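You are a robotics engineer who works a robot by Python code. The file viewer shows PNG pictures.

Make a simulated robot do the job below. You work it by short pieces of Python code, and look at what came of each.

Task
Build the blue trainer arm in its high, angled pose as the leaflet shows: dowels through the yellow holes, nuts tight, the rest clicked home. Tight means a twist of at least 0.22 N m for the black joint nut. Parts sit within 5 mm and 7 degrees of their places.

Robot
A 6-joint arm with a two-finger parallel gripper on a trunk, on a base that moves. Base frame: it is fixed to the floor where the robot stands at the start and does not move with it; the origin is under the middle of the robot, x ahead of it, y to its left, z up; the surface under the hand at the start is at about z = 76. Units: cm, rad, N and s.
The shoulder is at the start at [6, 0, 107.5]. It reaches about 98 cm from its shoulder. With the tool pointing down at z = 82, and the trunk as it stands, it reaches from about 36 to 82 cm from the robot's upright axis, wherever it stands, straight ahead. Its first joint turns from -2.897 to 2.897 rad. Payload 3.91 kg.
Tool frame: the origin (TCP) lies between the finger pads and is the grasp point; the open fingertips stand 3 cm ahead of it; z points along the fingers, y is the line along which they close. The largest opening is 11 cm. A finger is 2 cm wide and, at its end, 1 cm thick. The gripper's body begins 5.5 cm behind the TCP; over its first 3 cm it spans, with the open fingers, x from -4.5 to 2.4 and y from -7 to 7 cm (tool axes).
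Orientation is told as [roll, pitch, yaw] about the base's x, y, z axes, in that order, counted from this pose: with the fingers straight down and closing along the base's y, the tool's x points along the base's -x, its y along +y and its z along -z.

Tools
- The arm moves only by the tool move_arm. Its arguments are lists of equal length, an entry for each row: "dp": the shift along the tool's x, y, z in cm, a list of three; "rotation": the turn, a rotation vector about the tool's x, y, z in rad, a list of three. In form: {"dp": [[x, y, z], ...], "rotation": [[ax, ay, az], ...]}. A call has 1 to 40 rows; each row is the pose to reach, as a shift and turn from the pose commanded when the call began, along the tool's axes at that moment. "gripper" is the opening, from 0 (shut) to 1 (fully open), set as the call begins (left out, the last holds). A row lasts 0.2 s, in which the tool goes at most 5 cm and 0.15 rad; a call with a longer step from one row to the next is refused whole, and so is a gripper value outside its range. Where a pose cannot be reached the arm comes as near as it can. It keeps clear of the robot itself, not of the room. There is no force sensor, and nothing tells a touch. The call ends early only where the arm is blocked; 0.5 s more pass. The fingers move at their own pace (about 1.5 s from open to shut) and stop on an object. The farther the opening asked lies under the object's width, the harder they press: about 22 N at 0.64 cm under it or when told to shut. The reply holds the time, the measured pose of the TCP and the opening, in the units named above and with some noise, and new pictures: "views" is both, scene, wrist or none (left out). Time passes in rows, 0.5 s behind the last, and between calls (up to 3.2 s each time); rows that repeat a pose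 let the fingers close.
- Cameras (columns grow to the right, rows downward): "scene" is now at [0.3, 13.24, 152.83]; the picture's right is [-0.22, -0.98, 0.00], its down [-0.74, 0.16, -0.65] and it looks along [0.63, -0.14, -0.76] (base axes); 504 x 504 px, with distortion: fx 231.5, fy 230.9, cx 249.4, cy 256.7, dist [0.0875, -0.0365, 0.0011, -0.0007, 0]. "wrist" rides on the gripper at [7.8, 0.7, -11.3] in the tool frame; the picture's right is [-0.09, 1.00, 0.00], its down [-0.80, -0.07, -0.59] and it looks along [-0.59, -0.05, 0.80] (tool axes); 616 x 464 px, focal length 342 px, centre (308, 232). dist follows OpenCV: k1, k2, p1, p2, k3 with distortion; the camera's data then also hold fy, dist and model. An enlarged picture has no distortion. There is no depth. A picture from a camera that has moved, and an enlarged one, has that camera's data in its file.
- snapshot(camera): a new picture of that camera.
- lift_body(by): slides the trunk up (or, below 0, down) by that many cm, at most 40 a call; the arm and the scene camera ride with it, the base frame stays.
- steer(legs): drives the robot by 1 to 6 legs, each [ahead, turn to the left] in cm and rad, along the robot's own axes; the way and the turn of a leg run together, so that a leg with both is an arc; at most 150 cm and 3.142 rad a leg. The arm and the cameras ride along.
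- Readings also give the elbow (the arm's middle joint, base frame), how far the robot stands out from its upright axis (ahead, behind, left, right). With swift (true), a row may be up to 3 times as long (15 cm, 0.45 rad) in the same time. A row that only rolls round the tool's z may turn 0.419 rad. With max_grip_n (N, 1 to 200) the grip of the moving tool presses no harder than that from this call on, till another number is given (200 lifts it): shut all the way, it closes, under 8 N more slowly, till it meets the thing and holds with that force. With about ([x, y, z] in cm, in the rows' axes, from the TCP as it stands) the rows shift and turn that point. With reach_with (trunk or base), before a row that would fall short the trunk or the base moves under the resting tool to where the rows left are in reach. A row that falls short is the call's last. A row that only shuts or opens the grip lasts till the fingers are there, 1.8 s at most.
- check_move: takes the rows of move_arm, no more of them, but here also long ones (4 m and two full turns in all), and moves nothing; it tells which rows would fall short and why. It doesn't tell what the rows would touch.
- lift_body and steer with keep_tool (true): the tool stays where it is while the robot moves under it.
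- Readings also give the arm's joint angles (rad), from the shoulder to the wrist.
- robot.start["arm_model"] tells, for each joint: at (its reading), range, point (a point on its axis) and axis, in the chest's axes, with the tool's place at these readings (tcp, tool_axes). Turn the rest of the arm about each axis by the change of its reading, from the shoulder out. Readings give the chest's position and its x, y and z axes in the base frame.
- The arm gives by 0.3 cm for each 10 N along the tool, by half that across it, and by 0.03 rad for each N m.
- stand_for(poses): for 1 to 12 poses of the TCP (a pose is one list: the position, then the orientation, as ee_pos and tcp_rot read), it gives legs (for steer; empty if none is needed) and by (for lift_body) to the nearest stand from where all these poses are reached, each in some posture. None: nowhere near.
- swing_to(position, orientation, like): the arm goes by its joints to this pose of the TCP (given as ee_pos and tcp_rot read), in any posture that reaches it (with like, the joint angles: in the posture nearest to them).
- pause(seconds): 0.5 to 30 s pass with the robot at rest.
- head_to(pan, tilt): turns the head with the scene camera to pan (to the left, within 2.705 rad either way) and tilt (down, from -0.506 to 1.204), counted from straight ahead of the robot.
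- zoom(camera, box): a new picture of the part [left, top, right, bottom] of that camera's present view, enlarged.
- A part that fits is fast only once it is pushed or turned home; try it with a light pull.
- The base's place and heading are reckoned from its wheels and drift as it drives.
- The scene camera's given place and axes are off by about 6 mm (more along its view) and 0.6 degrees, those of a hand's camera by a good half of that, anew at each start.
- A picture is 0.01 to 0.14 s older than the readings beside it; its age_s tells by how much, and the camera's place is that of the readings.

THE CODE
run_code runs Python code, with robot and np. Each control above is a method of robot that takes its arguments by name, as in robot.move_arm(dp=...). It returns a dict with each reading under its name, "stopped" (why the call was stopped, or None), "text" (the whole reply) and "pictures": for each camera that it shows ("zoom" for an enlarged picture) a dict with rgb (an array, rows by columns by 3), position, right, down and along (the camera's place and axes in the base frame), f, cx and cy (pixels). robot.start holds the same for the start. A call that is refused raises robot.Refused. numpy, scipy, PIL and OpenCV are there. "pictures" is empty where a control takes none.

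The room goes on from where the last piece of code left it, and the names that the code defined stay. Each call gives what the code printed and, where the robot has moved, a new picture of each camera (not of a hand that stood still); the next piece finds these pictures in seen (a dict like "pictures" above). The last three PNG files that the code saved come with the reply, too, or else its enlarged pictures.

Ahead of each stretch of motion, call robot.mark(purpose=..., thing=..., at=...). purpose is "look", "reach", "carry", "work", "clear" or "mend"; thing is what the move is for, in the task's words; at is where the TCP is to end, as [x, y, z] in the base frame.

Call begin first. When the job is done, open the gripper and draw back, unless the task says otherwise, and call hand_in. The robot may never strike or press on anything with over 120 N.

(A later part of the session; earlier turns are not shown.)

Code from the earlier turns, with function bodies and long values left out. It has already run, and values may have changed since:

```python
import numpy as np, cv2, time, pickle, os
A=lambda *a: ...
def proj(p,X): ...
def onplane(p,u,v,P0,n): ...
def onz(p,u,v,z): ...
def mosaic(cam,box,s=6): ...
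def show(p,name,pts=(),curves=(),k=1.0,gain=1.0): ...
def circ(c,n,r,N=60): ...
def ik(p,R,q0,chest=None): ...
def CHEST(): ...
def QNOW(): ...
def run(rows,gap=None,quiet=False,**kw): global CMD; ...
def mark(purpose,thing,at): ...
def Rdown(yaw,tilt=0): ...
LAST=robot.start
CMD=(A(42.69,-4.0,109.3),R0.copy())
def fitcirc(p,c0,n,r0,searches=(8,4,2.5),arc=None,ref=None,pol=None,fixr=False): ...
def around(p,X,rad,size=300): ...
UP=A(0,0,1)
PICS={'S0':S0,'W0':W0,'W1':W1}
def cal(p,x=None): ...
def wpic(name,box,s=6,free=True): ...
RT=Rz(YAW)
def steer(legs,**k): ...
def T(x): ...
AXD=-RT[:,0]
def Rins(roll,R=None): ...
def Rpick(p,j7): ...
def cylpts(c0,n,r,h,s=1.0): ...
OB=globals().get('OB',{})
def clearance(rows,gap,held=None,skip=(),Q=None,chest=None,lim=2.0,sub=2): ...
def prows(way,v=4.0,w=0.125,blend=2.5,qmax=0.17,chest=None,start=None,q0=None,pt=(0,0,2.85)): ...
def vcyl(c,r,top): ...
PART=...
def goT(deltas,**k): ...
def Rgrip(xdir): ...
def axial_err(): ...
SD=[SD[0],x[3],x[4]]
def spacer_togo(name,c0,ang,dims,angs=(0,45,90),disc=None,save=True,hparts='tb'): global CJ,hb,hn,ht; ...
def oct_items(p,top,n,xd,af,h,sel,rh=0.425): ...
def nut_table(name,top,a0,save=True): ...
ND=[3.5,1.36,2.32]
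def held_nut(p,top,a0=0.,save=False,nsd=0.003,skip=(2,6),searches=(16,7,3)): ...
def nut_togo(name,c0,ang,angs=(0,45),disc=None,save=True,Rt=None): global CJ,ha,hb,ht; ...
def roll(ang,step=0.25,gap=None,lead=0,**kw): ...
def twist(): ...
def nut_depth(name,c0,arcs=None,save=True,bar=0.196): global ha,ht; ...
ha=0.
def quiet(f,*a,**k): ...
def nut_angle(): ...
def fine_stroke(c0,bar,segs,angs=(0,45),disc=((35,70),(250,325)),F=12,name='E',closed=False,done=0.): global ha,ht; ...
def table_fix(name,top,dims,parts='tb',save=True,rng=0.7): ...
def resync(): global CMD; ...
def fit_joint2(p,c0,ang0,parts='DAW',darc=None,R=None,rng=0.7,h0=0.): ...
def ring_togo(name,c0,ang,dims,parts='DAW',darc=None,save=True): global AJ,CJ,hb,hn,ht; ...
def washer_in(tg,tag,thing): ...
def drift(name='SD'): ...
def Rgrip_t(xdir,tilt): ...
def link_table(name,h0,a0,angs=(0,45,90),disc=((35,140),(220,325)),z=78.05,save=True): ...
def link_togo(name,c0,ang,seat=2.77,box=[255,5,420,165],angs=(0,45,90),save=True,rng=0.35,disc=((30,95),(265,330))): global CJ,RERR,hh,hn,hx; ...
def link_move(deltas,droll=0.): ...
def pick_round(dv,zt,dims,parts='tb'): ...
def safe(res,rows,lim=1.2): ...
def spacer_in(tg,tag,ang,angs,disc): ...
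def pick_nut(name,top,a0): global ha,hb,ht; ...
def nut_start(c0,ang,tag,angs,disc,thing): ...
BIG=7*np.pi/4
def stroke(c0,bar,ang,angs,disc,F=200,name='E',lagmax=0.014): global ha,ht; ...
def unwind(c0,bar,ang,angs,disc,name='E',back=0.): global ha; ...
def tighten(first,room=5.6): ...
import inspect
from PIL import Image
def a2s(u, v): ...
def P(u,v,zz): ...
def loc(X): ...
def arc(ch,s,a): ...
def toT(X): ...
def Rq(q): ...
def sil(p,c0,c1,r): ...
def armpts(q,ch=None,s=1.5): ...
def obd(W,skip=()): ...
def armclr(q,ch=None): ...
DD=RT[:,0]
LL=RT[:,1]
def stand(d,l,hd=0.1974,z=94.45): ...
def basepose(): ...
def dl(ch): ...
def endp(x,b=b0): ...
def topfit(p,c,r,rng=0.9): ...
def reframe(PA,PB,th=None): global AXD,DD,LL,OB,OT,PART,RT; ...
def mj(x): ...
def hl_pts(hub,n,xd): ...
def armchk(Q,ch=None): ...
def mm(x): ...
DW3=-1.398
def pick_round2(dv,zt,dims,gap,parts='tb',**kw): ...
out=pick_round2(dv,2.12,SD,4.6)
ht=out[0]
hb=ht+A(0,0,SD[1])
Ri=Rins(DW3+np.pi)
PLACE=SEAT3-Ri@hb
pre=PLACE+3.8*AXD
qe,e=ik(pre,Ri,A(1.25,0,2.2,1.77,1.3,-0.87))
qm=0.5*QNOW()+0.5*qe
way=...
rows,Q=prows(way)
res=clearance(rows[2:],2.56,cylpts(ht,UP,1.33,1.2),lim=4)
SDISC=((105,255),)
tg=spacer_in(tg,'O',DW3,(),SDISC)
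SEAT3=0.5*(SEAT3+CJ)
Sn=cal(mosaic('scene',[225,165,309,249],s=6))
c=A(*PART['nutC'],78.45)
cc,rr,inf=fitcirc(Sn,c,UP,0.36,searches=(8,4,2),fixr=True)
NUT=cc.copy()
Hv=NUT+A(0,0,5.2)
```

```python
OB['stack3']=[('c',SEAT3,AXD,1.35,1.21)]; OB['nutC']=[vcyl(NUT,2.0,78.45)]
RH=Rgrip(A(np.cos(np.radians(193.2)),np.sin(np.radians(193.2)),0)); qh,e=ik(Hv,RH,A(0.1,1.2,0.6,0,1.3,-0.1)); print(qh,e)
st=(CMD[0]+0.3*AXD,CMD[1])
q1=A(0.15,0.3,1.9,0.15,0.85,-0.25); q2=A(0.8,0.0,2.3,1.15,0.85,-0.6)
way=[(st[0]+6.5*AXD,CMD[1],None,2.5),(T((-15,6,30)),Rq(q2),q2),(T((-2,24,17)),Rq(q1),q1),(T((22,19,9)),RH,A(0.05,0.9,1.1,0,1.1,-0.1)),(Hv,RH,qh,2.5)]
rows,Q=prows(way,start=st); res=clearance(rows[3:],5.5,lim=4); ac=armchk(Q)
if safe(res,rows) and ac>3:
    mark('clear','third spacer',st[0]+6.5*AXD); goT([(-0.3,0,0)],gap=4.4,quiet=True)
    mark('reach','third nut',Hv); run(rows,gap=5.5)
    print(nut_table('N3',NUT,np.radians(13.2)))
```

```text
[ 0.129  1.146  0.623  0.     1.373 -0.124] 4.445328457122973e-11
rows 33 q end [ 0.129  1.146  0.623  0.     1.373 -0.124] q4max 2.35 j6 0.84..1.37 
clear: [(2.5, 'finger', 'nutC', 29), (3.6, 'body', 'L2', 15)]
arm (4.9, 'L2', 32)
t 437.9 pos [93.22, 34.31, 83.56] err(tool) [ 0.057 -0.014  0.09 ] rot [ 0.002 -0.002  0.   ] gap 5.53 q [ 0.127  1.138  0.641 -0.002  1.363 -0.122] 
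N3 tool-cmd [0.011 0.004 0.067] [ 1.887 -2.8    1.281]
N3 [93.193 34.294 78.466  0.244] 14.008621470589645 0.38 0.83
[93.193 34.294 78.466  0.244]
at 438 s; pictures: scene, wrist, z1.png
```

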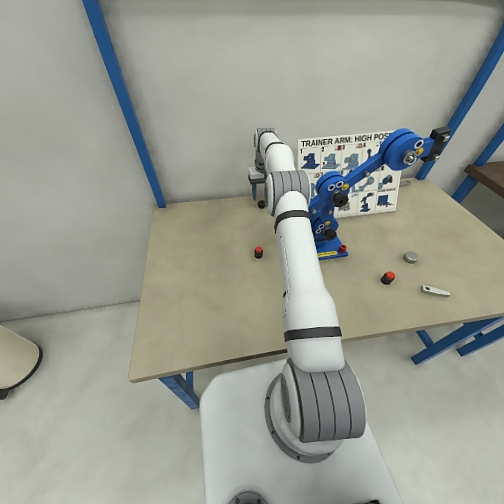

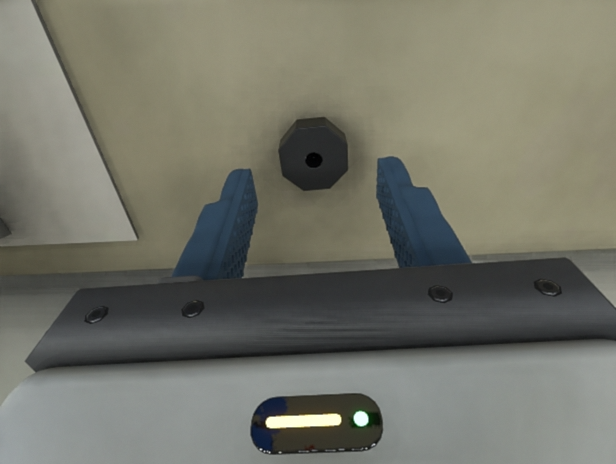

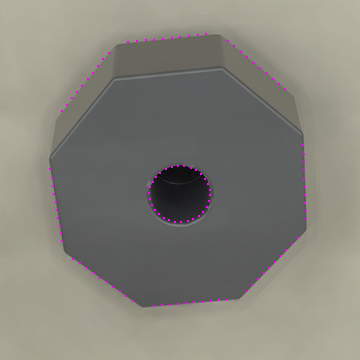

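```python
mark('reach','third nut',NUT+1.58*UP); PICS.pop('H',None)
print(pick_nut('N3',NUT,np.radians(13.2))); print(ht,hb,ha,LAST['finger_gap'])
OB.pop('nutC',None)
# roll that gives j7=-2.95
Rtest=Rins(DW3+np.pi); qe,e=ik(SEAT3+7.5*AXD,Rtest,A(1.25,0,2.2,1.77,1.3,-0.87)); roll0=DW3+np.pi+(qe[5]+2.95)
Ri=Rins(roll0); PLACE=SEAT3+SD[1]*AXD-Ri@hb; pre=PLACE+2.5*AXD
qe,e=ik(pre,Ri,A(1.25,0,2.2,1.77,1.3,-2.9)); print(roll0,qe,e)
q1=A(0.15,0.3,1.9,0.15,0.85,-0.9); q2=A(0.8,0.0,2.3,1.15,0.85,-2.1)
way=[(CMD[0]+A(-1.0,0.2,4.0),CMD[1],None,2.5),(T((20,20,9.5)),Rq([0.05,0.9,1.1,0,1.1,-0.3]),A(0.05,0.9,1.1,0,1.1,-0.3)),(T((-3,24.5,17)),Rq(q1),q1),(T((-16,6,30)),Rq(q2),q2),(pre+3*AXD+1.5*LL,Ri,qe),(pre,Ri,qe,2.0)]
rows,Q=prows(way); res=clearance(rows[2:],3.45,cylpts(ht,UP,1.9,2.32),lim=4); ac=armchk(Q); print(safe(res,rows))
```

```text
N3 [93.193 34.294 78.466  0.244] 14.008621470589645 0.38 0.83
turn 0.015391473734013061
t 440.4 pos [93.13, 34.34, 80.19] err(tool) [ 0.062  0.064 -0.085] rot [ 0.    -0.004  0.003] gap 3.45 q [ 0.129  1.159  0.689 -0.002  1.292 -0.136] 
H tool-cmd [ 0.095 -0.119 -0.056] [ 4.894 -3.518  3.963]
nut in hand [ 0.073 -0.002  1.716 -0.002 -0.004  0.008] 0.43 0.85
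None
[ 0.073 -0.002  1.716] [ 0.073 -0.002  4.036] -0.0019806362865101416 3.45
3.7762258099950126 [ 1.26  -0.035  2.318  1.8    1.313 -2.947] 6.545760545799795e-13
rows 31 q end [ 1.26  -0.035  2.318  1.8    1.313 -2.947] q4max 2.38 j6 0.83..1.35 
clear: [(2.2, 'held', 'axle3', 28), (2.6, 'held', 'stack3', 28), (3.1, 'finger', 'axle3', 28), (3.4, 'held', 'table', 0), (3.7, 'finger', 'stack3', 28), (3.7, 'held', 'hand', 28), (3.9, 'cam', 'L2', 7)]
arm (4.7, 'L2', 0)
True
at 440 s; pictures: scene, wrist, z1.png
```

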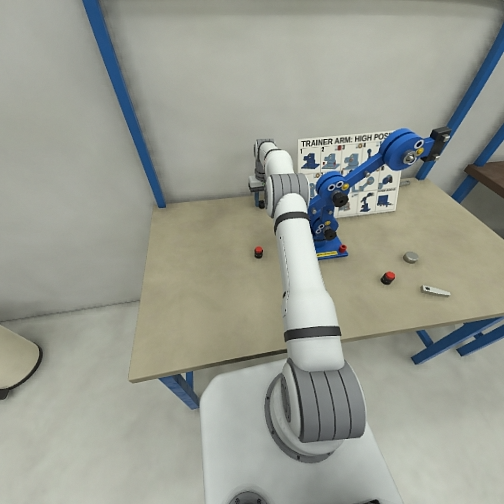

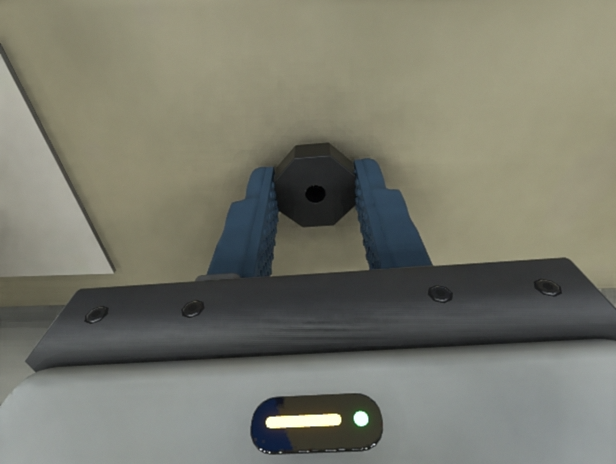

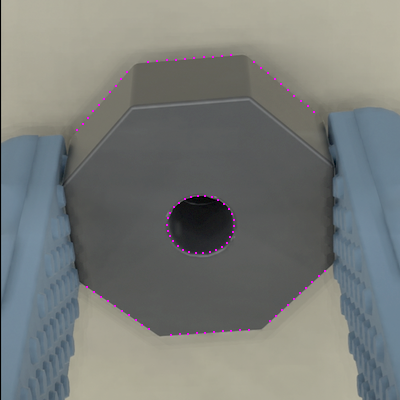

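```python
mark('carry','third nut',PLACE); run(rows)
NANGS=(-45,0); NDISC=((205,328),)
print(nut_togo('P1',SEAT3,DW3,angs=NANGS,disc=NDISC))
```

```text
t 447.1 pos [55.63, 2.23, 113.43] err(tool) [ 0.098 -0.107 -0.279] rot [-0.005  0.001 -0.   ] gap 3.45 q [ 1.265 -0.037  2.314  1.789  1.316 -2.939] 
P1 tool-cmd [-0.061  0.031 -0.188] [-3.876 -0.405  2.217]
face [-0.098  0.102  0.206 -1.404] 0.54 0.97 [0.021 0.004 0.005]
nut in hand [ 0.077  0.001  1.734 -0.001 -0.001  0.008] 0.55 0.87
to go (T) [2.577 0.028 0.188] tool axis [ 1.     0.003 -0.002]
[2.577 0.028 0.188]
at 447 s; pictures: scene, wrist, z1.png
```

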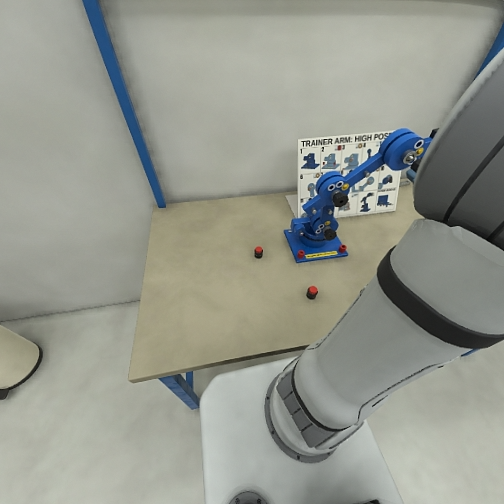

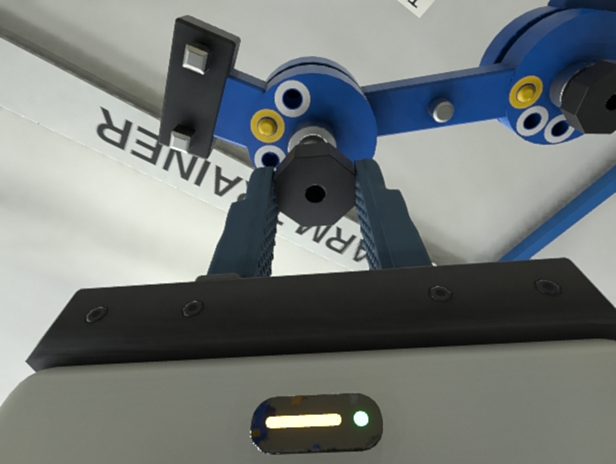

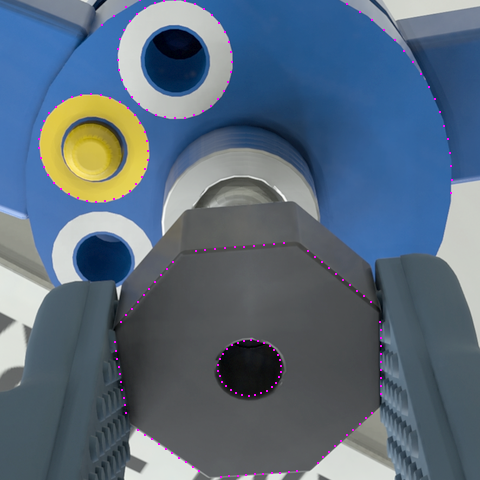

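```python
print(nut_start(SEAT3,DW3,'P',NANGS,NDISC,'third nut')); print(CJ,QNOW())
```

```text
face [-0.098  0.102  0.206 -1.404] 0.54 0.97 [0.021 0.004 0.005]
nut in hand [ 0.077  0.001  1.734 -0.001 -0.001  0.008] 0.55 0.87
to go (T) [2.577 0.028 0.188] tool axis [ 1.     0.003 -0.002]
P2 tool-cmd [0.12  0.118 0.041] [-6.034 -0.695  1.118]
face [ 0.111 -0.078 -0.106 -1.404] 0.58 0.98 [0.019 0.004 0.004]
nut in hand [ 0.083  0.001  1.722 -0.    -0.002  0.008] 0.58 0.88
to go (T) [ 0.943 -0.04   0.138] tool axis [ 1.     0.005 -0.003]
 short by 0.19 / 0.37
P3 tool-cmd [ 0.066 -0.028 -0.186] [-4.511 -0.458  2.512]
face [ 0.009 -0.029  0.108 -1.401] 0.6 0.98 [0.021 0.005 0.004]
nut in hand [ 0.096  0.008  1.73  -0.003 -0.001 -0.   ] 0.45 0.83
to go (T) [0.529 0.029 0.013] tool axis [ 1.     0.004 -0.002]
[0.529 0.029 0.013]
[ 63.489   3.936 113.596] [ 1.206 -0.023  2.293  1.831  1.271 -2.943]
at 449 s; pictures: scene, wrist, z1.png
```

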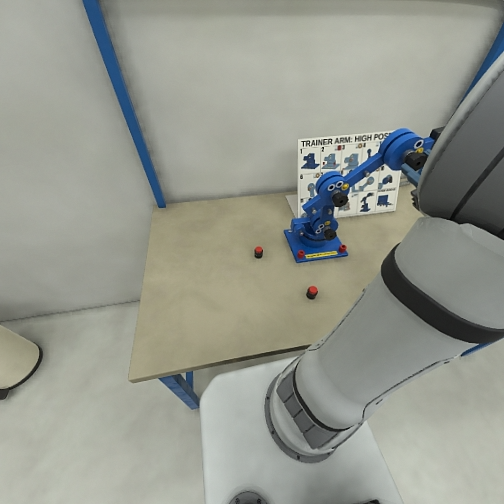

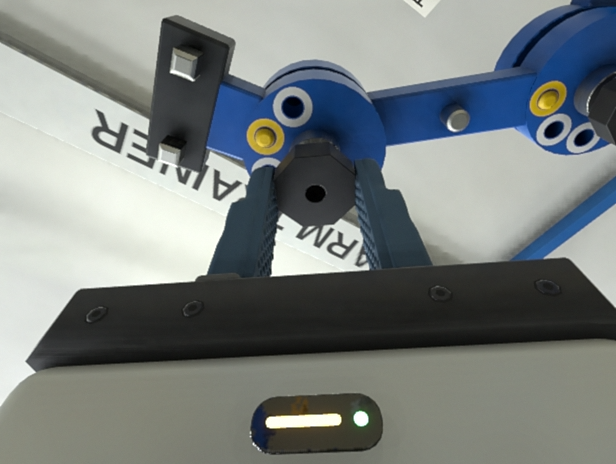

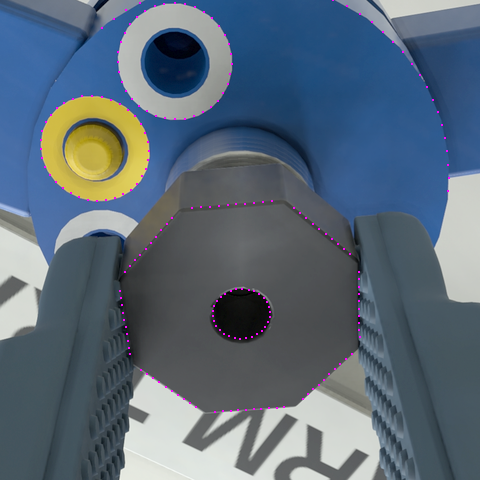

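```python
SEAT3=CJ.copy(); DW3=-1.402
mark('work','third nut',CMD[0]); roll(BIG,step=0.36); print(twist())
print(nut_togo('P4',SEAT3,DW3,angs=(-45,0,45),disc=((265,328),(32,60)))); axial_err()
```

```text
t 453.0 pos [57.81, 2.78, 113.66] err(tool) [ 0.068  0.041 -0.203] rot [-0.003 -0.004  0.008] gap 3.46 q [ 1.203 -0.023  2.295  1.833  1.269  2.557] 
 lag -0.0078 / -0.0082 short 0.08 / 0.20 gap 3.46
-0.007998034308479982
P4 tool-cmd [-0.05  -0.021 -0.077] [-1.46  -1.81   7.767]
face [-0.003  0.056  0.099 -1.391] 0.56 0.94 [0.013 0.004 0.003]
nut in hand [ 0.095  0.008  1.723 -0.003 -0.005 -0.001] 0.46 0.9
to go (T) [ 0.422  0.027 -0.016] tool axis [ 1.     0.002 -0.001]
[ 0.422  0.027 -0.016]
 short by 0.08 / 0.20
at 453 s; pictures: scene, wrist, z1.png
```

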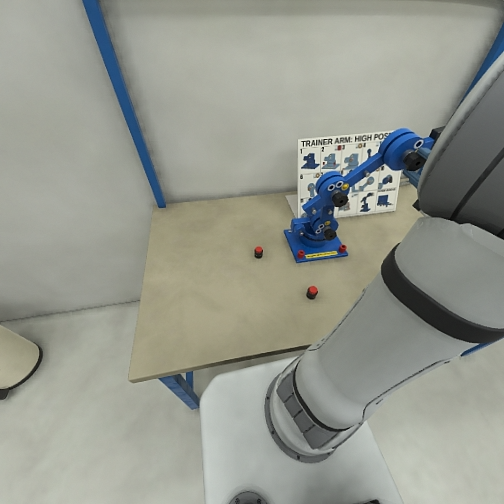

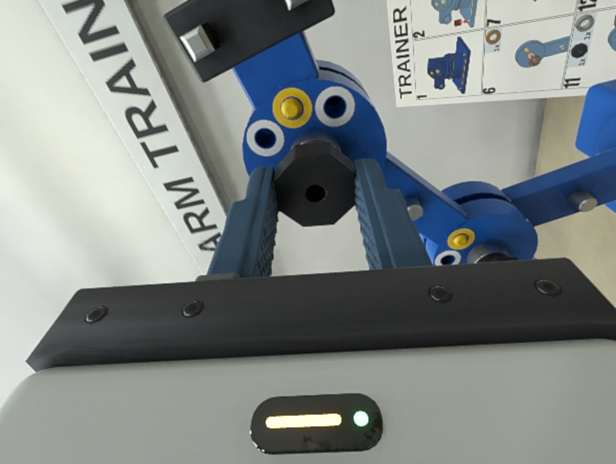

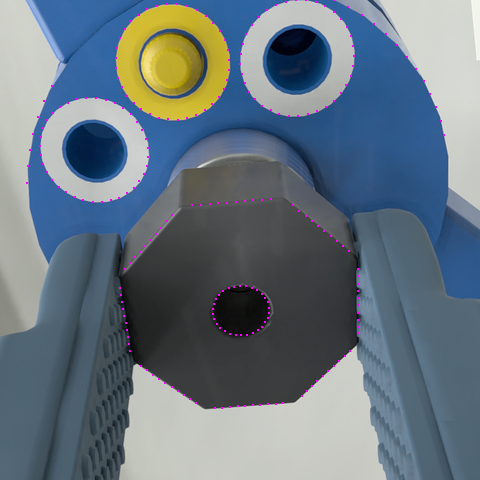

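```python
unwind(SEAT3,DW3,BIG,NANGS,NDISC,back=0.15)
for i in range(3):
    o=stroke(SEAT3,DW3,BIG,NANGS,NDISC); print('->',o)
    if o is False or o is None and False: break
```

```text
t 457.4 nut in tool [0.113 0.047 1.754] angle -0.003 to go [ 0.411  0.023 -0.013]
closed 3.45 lag -0.0040 / -0.0052 short -0.13 / 0.06 gap 3.44
  t 465.9 nut in tool [ 0.084 -0.016  1.81 ] angle 0.004 to go [ 0.303  0.02  -0.011]
-> [ 0.303  0.02  -0.011]
closed 3.43 lag -0.0013 / -0.0012 short 0.09 / 0.05 gap 3.43
  t 474.4 nut in tool [-0.024  0.04   1.729] angle 0.008 to go [ 0.19   0.025 -0.014]
-> [ 0.19   0.025 -0.014]
closed 3.45 lag -0.0032 / -0.0022 short 0.10 / -0.01 gap 3.45
  t 483.5 nut in tool [0.06  0.014 1.75 ] angle 0.012 to go [ 0.078  0.016 -0.031]
-> [ 0.078  0.016 -0.031]
at 483 s; pictures: scene, wrist, z1.png
```

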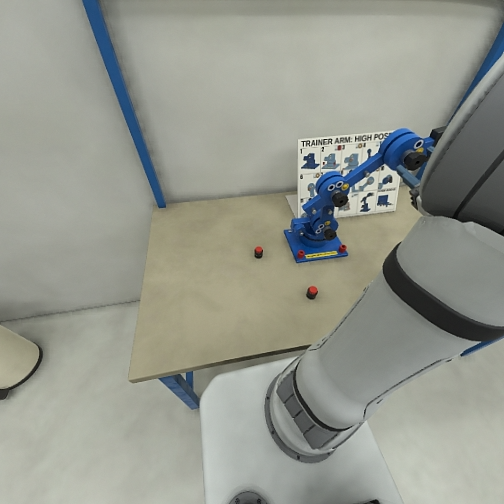

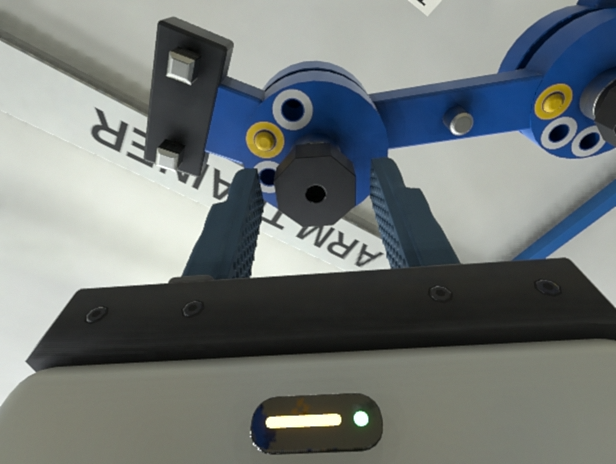

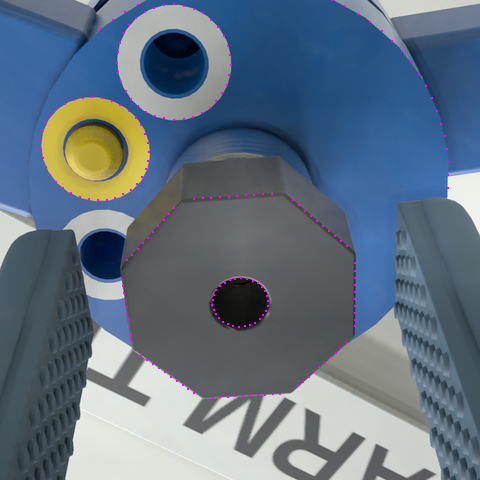

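```python
print(tighten(3.3))
```

```text
turned 3.30 lag 0.0001 / 0.0016 short 0.03 / 0.08 gap 3.43
    slip 0.002
turned 3.60 lag 0.0110 / 0.0096 short 0.14 / 0.08 gap 3.43
    slip -0.002
turned 3.72 lag 0.0180 / 0.0174 short 0.11 / 0.09 gap 3.47
    slip -0.017
turned 3.84 lag 0.0206 / 0.0230 short 0.14 / 0.08 gap 3.47
    slip -0.048
3.84
at 490 s; pictures: scene, wrist, z1.png
```

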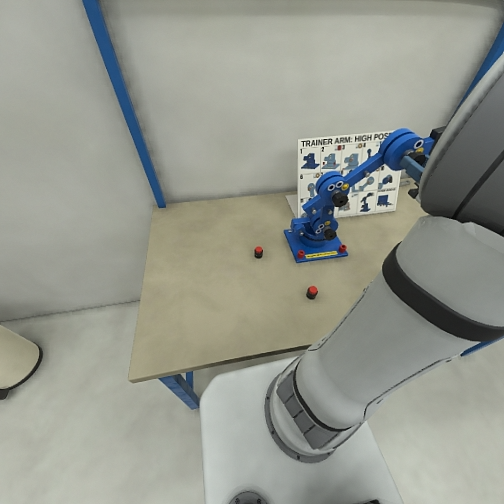

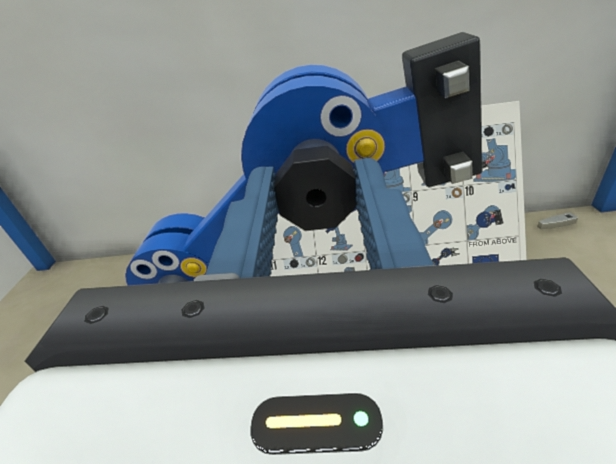

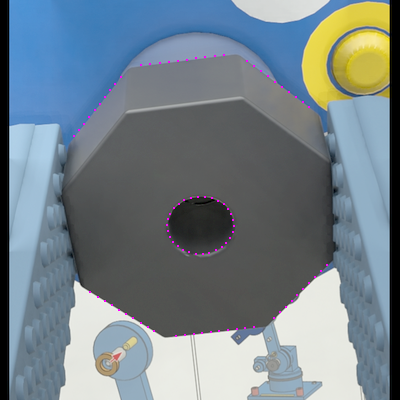

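```python
OB['stack3']=[('c',SEAT3,AXD,1.35,2.2),('c',SEAT3+2.15*AXD,AXD,1.9,1.4)]
pj=cal(wpic('J2w',[520,190,600,250],free=False)); Image.fromarray(pj['rgb']).save('a.png')
pp=cal(wpic('PGw',[395,25,495,195],free=False)); show(pp,'b.png',gain=1.0)
pl=cal(wpic('LFw',[400,130,530,265],free=False)); show(pl,'c.png')
print(pj['rgb'].shape,pp['rgb'].shape)
```

```text
J2w tool-cmd [ 0.083 -0.079 -0.138] [ -4.395  -0.518 -20.581]
PGw tool-cmd [ 0.083 -0.079 -0.138] [ -4.395  -0.518 -20.581]
LFw tool-cmd [ 0.083 -0.079 -0.138] [ -4.395  -0.518 -20.581]
(464, 616, 3) (1020, 616, 3)
at 490 s; pictures: a.png, b.png, c.png
```

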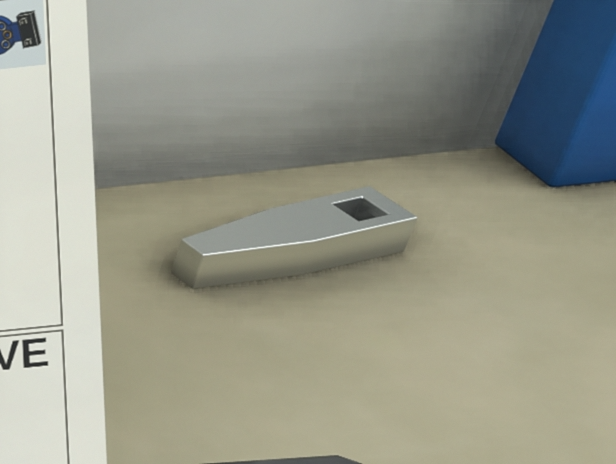

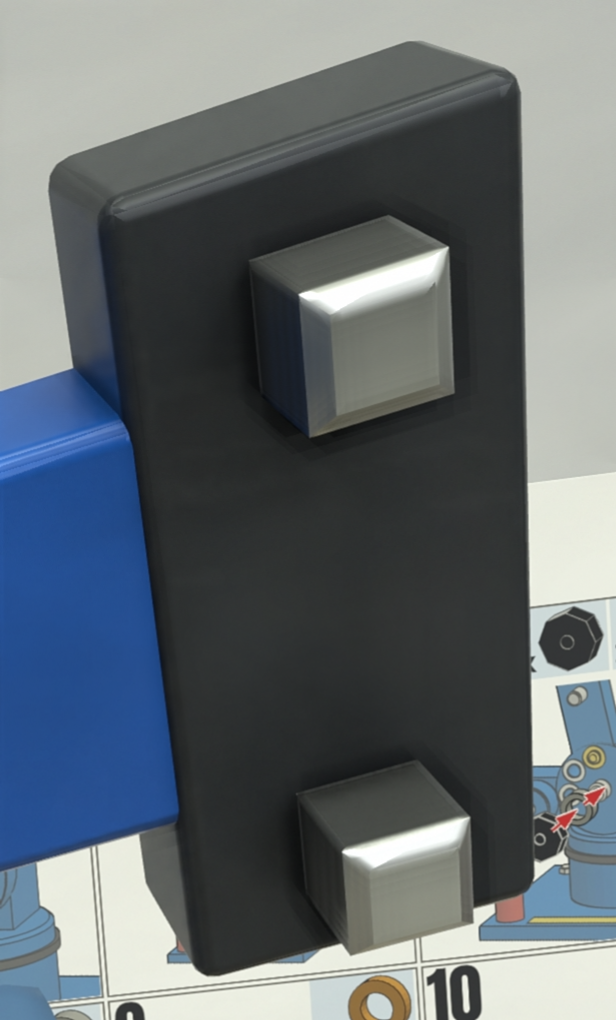

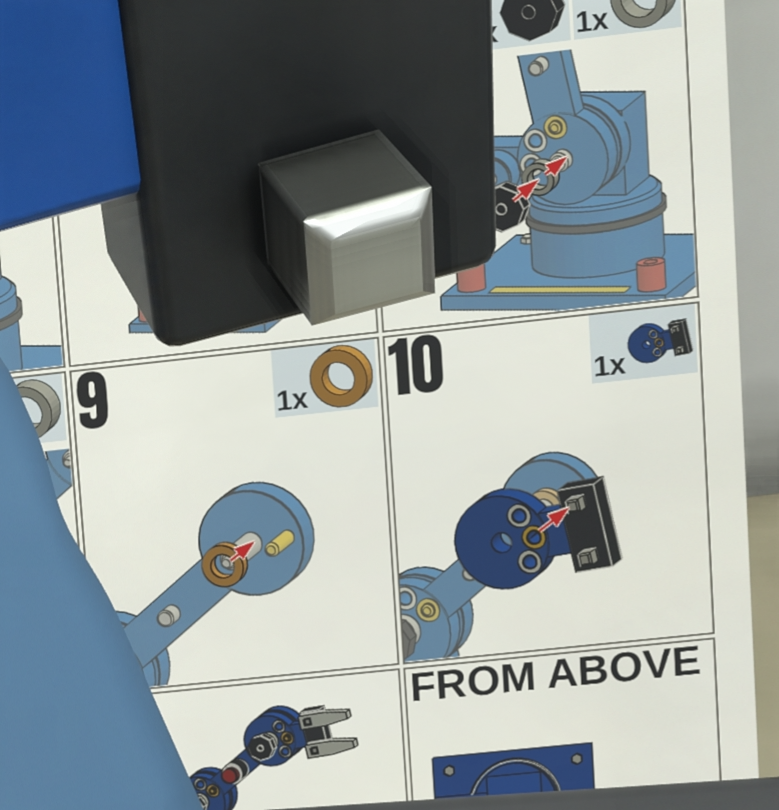

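```python
J2h=onz(pj,360,208,77.25); J2t=onz(pj,193,246,77.25); print(J2h,J2t,np.linalg.norm(J2t-J2h),'T',toT(J2h),toT(J2t),'d/l',J2h@DD,J2h@LL)
print('leaflet edge',toT(onz(PICS['S17'],1040,603,76.05)),'post',toT(onz(pj,553,186,76.05)),toT(onz(pj,497,148,76.05)))
S17=PICS['S17']
J1h=onz(S17,1218,1059,77.25); J1t=onz(S17,1344,1092,77.25); print(J1h,J1t,np.linalg.norm(J1t-J1h))
PEG={'boss':T((4.35,7.4,8.0)),'L1':T((1.75,1.6,18.2)),'L2':T((-1.15,-2.7,31.2)),'tail':T((-1.15,8.6,21.6))}
MOT={'A':A(54.784,-5.128,80.1),'C':A(64.472,35.767,80.1),'B':A(*PART['motB'],80.1)}; CW=A(64.754,-16.635,78.0)
ch0=CHEST(); print(dl(ch0))
for back in (13,15,17):
    ch=arc(ch0,-back,0); print('back',back,dl(ch))
    for k_,c in PEG.items():
        X=c+((3.2 if k_=='tail' else 3.6)+3.6)*AXD; q,e=ik(X,Rins(0),A(0.6,0.3,2.3,1.5,0.9,1.5),ch); print('  ',k_,q,round(e,2))
    for k_,c in list(MOT.items())+[('cw',CW),('j1',J1h)]:
        X=c+4.5*UP; q,e=ik(X,Rdown(0),A(0.6,0.8,1.3,0,1.0,0.5),ch); print('  ',k_,q,round(e,2),armclr(q,ch))
```

```text
[111.392 -34.219  77.25 ] [109.165 -28.701  77.25 ] 5.951165588127602 T [ 35.454 -56.086  -0.047] [ 34.379 -50.233  -0.047] d/l 102.26949373572819 -55.85797981873881
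leaflet edge [ 18.636 -40.313  -1.247] post [ 37.07  -63.612  -1.247] [ 39.509 -63.378  -1.247]
[ 52.04  -16.166  77.25 ] [ 50.176 -21.793  77.25 ] 5.927884253437575
(np.float64(17.59139997422516), np.float64(21.86704476939742), np.float64(0.03714923630290182))
back 13 (np.float64(4.598344360001351), np.float64(21.442185021142446), np.float64(0.03714923630290182))
   boss [0.435 0.729 2.345 2.738 1.508 0.027] 0.0
   L1 [0.612 0.44  2.367 2.536 1.292 0.188] 0.0
   L2 [0.754 0.136 2.283 2.276 1.051 0.528] 0.0
   tail [0.465 0.265 2.52  2.684 1.248 0.155] 0.0
   A [ 0.763  0.593  1.667 -0.     0.882 -0.528] 0.0 (5.6, 'stack3')
   C [ 0.025  0.664  1.536 -0.     0.942  0.21 ] 0.0 (6.8, 'L2')
   B [ 0.33   0.324  2.131 -0.     0.686 -0.095] 0.0 (7.5, 'stack2')
   cw [ 0.832  0.984  0.979 -0.     1.179 -0.597] 0.0 (7.6, 'hand')
   j1 [ 0.944  0.721  1.518 -0.     0.903 -0.709] 0.0 (13.8, 'hand')
back 15 (np.float64(2.5994127270438434), np.float64(21.37682198294938), np.float64(0.03714923630290182))
   boss [0.413 0.739 2.292 2.759 1.468 0.041] 0.0
   L1 [0.582 0.462 2.318 2.562 1.263 0.195] 0.0
   L2 [0.718 0.167 2.241 2.308 1.026 0.519] 0.0
   tail [0.437 0.292 2.469 2.71  1.222 0.156] 0.0
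   A [ 0.739  0.623  1.61  -0.     0.908 -0.504] 0.0 (5.7, 'hand')
   C [ 0.024  0.709  1.452 -0.     0.981  0.211] 0.0 (6.8, 'L2')
   B [ 0.316  0.36   2.072 -0.     0.709 -0.081] 0.0 (7.4, 'stack2')
   cw [ 0.812  1.032  0.881 -0.     1.228 -0.577] 0.0 (7.9, 'hand')
   j1 [ 0.918  0.747  1.467 -0.     0.928 -0.683] 0.0 (13.8, 'hand')
back 17 (np.float64(0.6004810940863334), np.float64(21.311458944756303), np.float64(0.03714923630290182))
   boss [0.393 0.751 2.238 2.778 1.428 0.054] 0.0
   L1 [0.554 0.484 2.267 2.586 1.234 0.202] 0.0
   L2 [0.685 0.198 2.197 2.336 1.001 0.511] 0.0
   tail [0.412 0.32  2.417 2.732 1.196 0.157] 0.0
   A [ 0.716  0.656  1.551 -0.     0.935 -0.481] 0.0 (5.6, 'stack3')
   C [ 0.023  0.756  1.362 -0.     1.023  0.212] 0.0 (6.8, 'L2')
   B [ 0.302  0.396  2.012 -0.     0.733 -0.067] 0.0 (7.4, 'stack2')
   cw [ 0.792  1.09   0.765 -0.     1.286 -0.557] 0.0 (8.4, 'hand')
   j1 [ 0.892  0.775  1.412 -0.     0.954 -0.658] 0.0 (13.8, 'hand')
at 490 s; pictures: none, as the robot has not moved
```

```python
for n in ['S12','S13','S7','S6']:
    p=cal(PICS[n]); print(n,p['rgb'].shape,proj(p,np.array([A(91.7,-22.2,76.05),A(111.4,-34.2,77.2)])))
Sl=cal(mosaic('scene',[280,120,420,230],s=6)); PICS['S19']=Sl; Image.fromarray(Sl['rgb']).save('a.png')
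Image.fromarray(PICS['S6']['rgb']).save('b.png')
```

```text
S12 (908, 999, 3) [[886.883 321.312]
 [953.181 170.534]]
S13 (896, 604, 3) [[739.957 523.824]
 [806.833 373.318]]
S7 (815, 1294, 3) [[880.713 229.905]
 [946.383  79.799]]
S6 (844, 1290, 3) [[ 946.18   213.931]
 [1010.736   48.222]]
at 490 s; pictures: a.png, b.png
```

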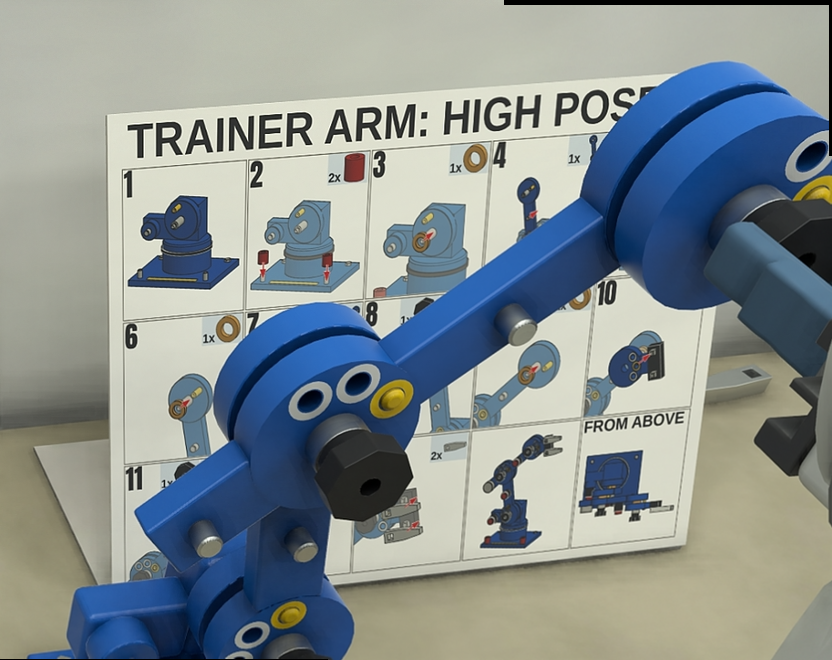

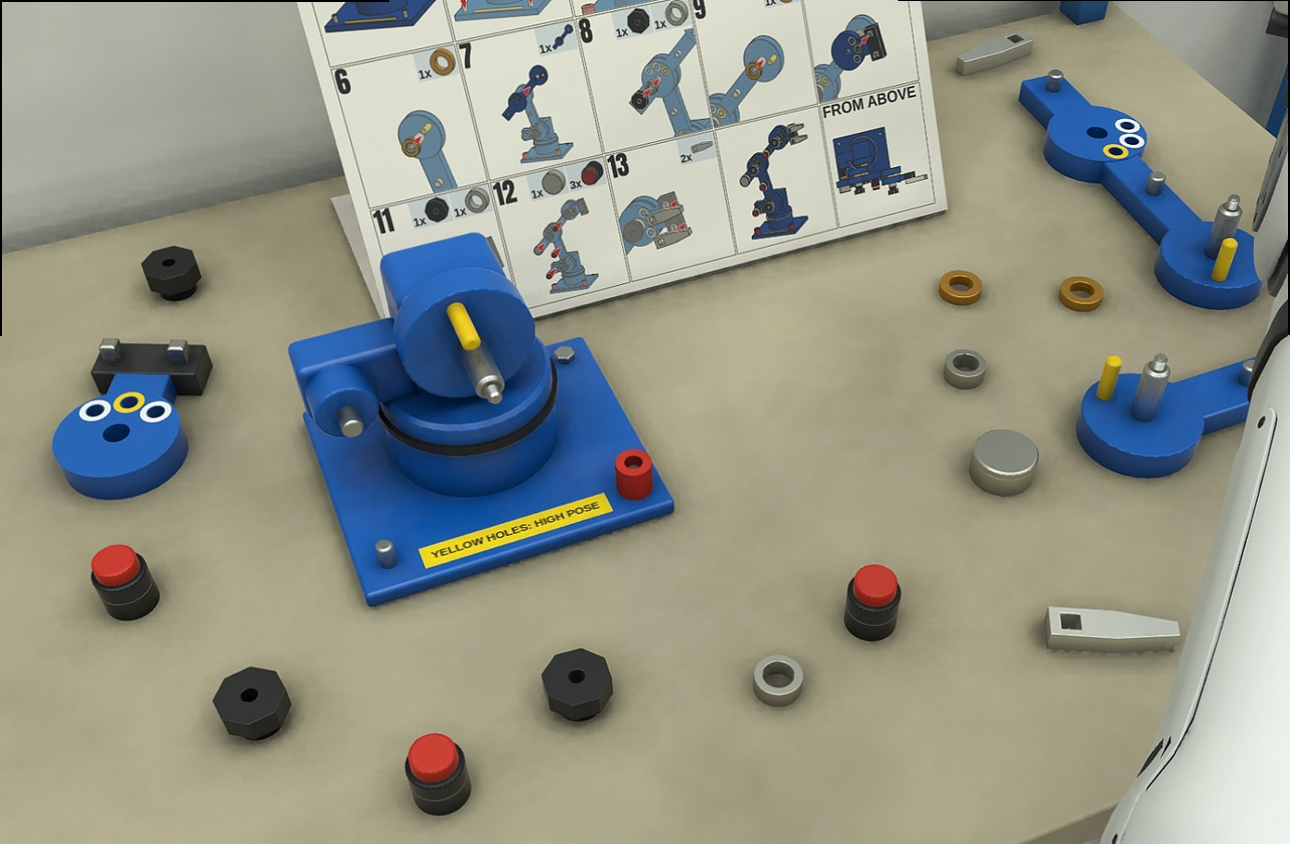

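```python
tl=onplane(Sl,107,115,T((0,1.9,0)),LL); print('leaflet top left',toT(tl), 'back foot',toT(onz(Sl,33,446,76.05)))
OB['leaflet']=[('b',T((28,-19.3,13.5)),RT.copy(),A(9.5,21.3,15))]
OB['post']=[('b',T((40,-66,30)),RT.copy(),A(3.2,3.0,32))]
mark('clear','third nut',CMD[0]+14*AXD); goT([(-0.08,0,0)],gap=6.2,quiet=True)
print(LAST['finger_gap'])
if LAST['finger_gap']>5.3:
    r=steer([[-14.0,0.0]]); resync(); print(dl(CHEST()))
Sl=cal(mosaic('scene',[235,120,450,300],s=6)); PICS['S20']=Sl; Image.fromarray(Sl['rgb']).save('a.png')
```

```text
leaflet top left [34.456  1.9   24.847] back foot [38.148  2.278 -1.247]
6.16
t 492.0 pos [44.09, -0.52, 113.38] err(tool) [-0.045  0.09  -0.266] rot [-0.004  0.004 -0.003] gap 6.16 q [ 1.192 -0.016  2.297  1.854  1.262  0.876] 
 base [-0.97, 21.3, 0.239] chest [-1.18, 21.63, 94.45]
resync [-0.211 -0.117  0.049] [-2.082 -3.025 -3.553]
(np.float64(3.1806401297223594), np.float64(21.427385009963295), np.float64(0.038386140461181245))
at 492 s; pictures: scene, wrist, a.png
```

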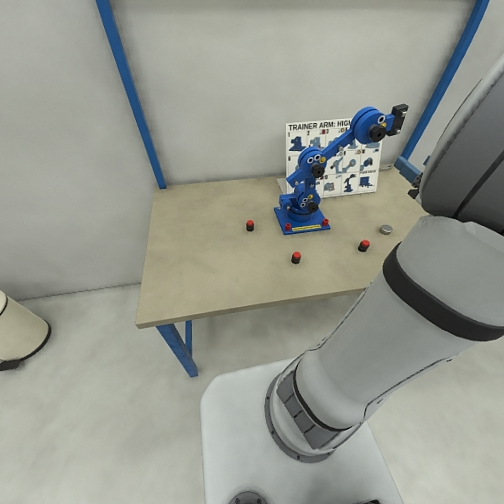

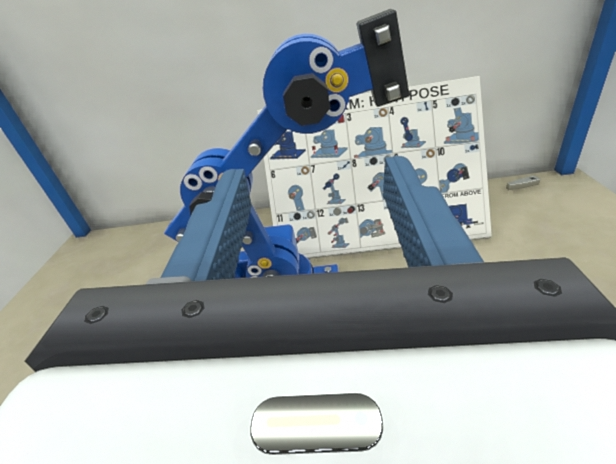

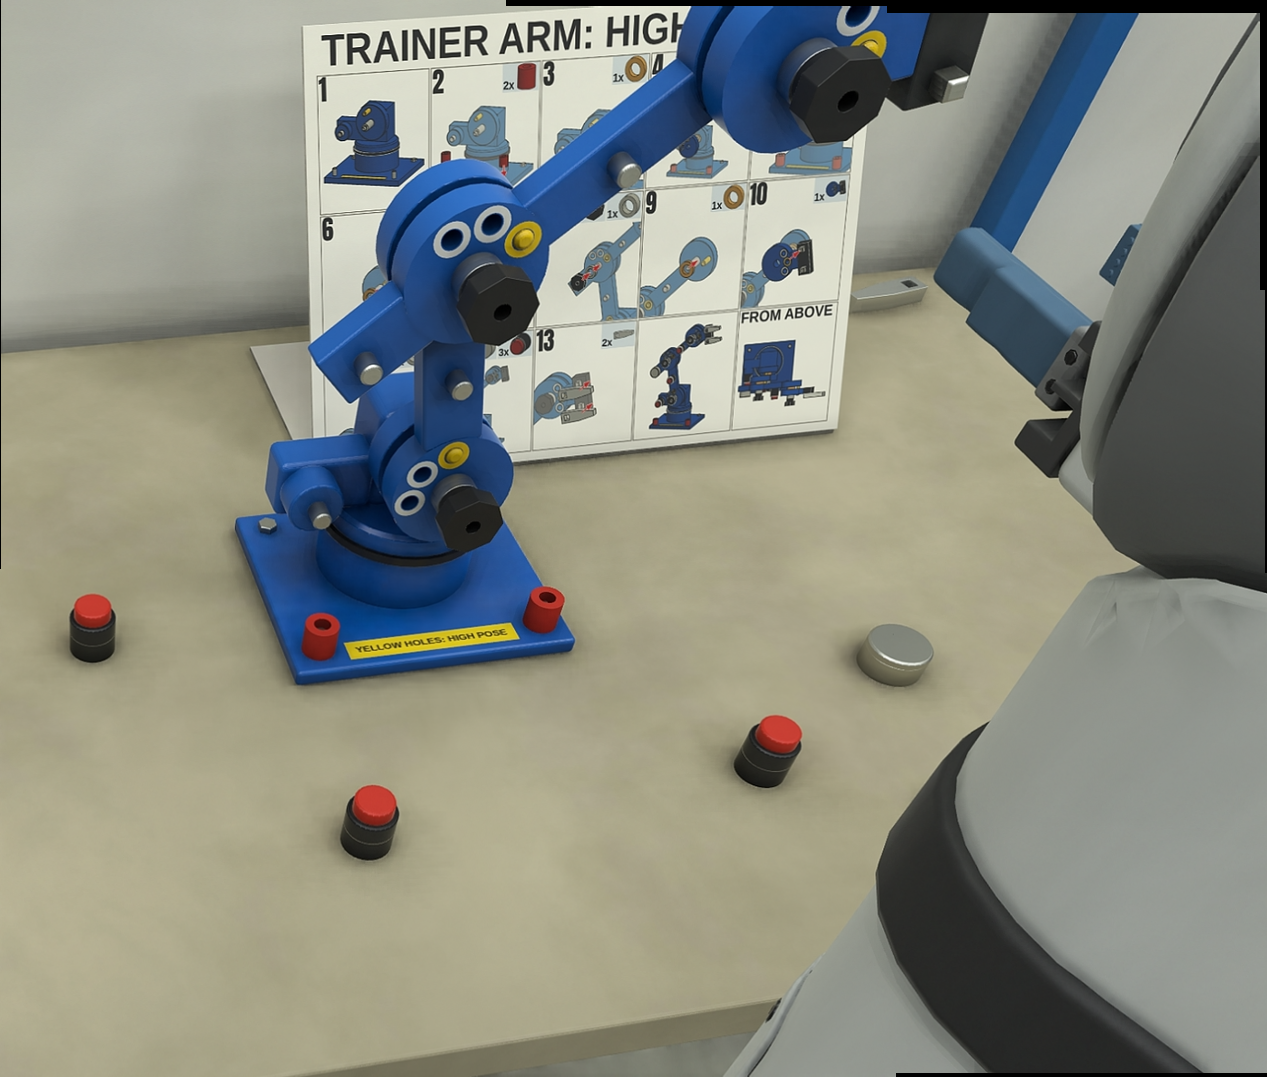

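```python
p12=cal(wpic('LF12',[300,195,403,272],free=False)); Image.fromarray(p12['rgb']).resize((1232,928),Image.LANCZOS).save('a.png')
z=mosaic('scene',[320,170,385,200],s=6); im=Image.fromarray(z['rgb']); im.resize((1300,1300),Image.LANCZOS).crop((0,350,1300,950)).save('b.png')
pw=cal(wpic('PGs',[160,120,290,260],free=False)); Image.fromarray(pw['rgb']).save('c.png'); print(pw['rgb'].shape)
```

```text
LF12 tool-cmd [ 0.098 -0.021  0.037] [ 0.192 -1.394  0.509]
PGs tool-cmd [ 0.098 -0.021  0.037] [ 0.192 -1.394  0.509]
(840, 779, 3)
at 492 s; pictures: a.png, b.png, c.png
```

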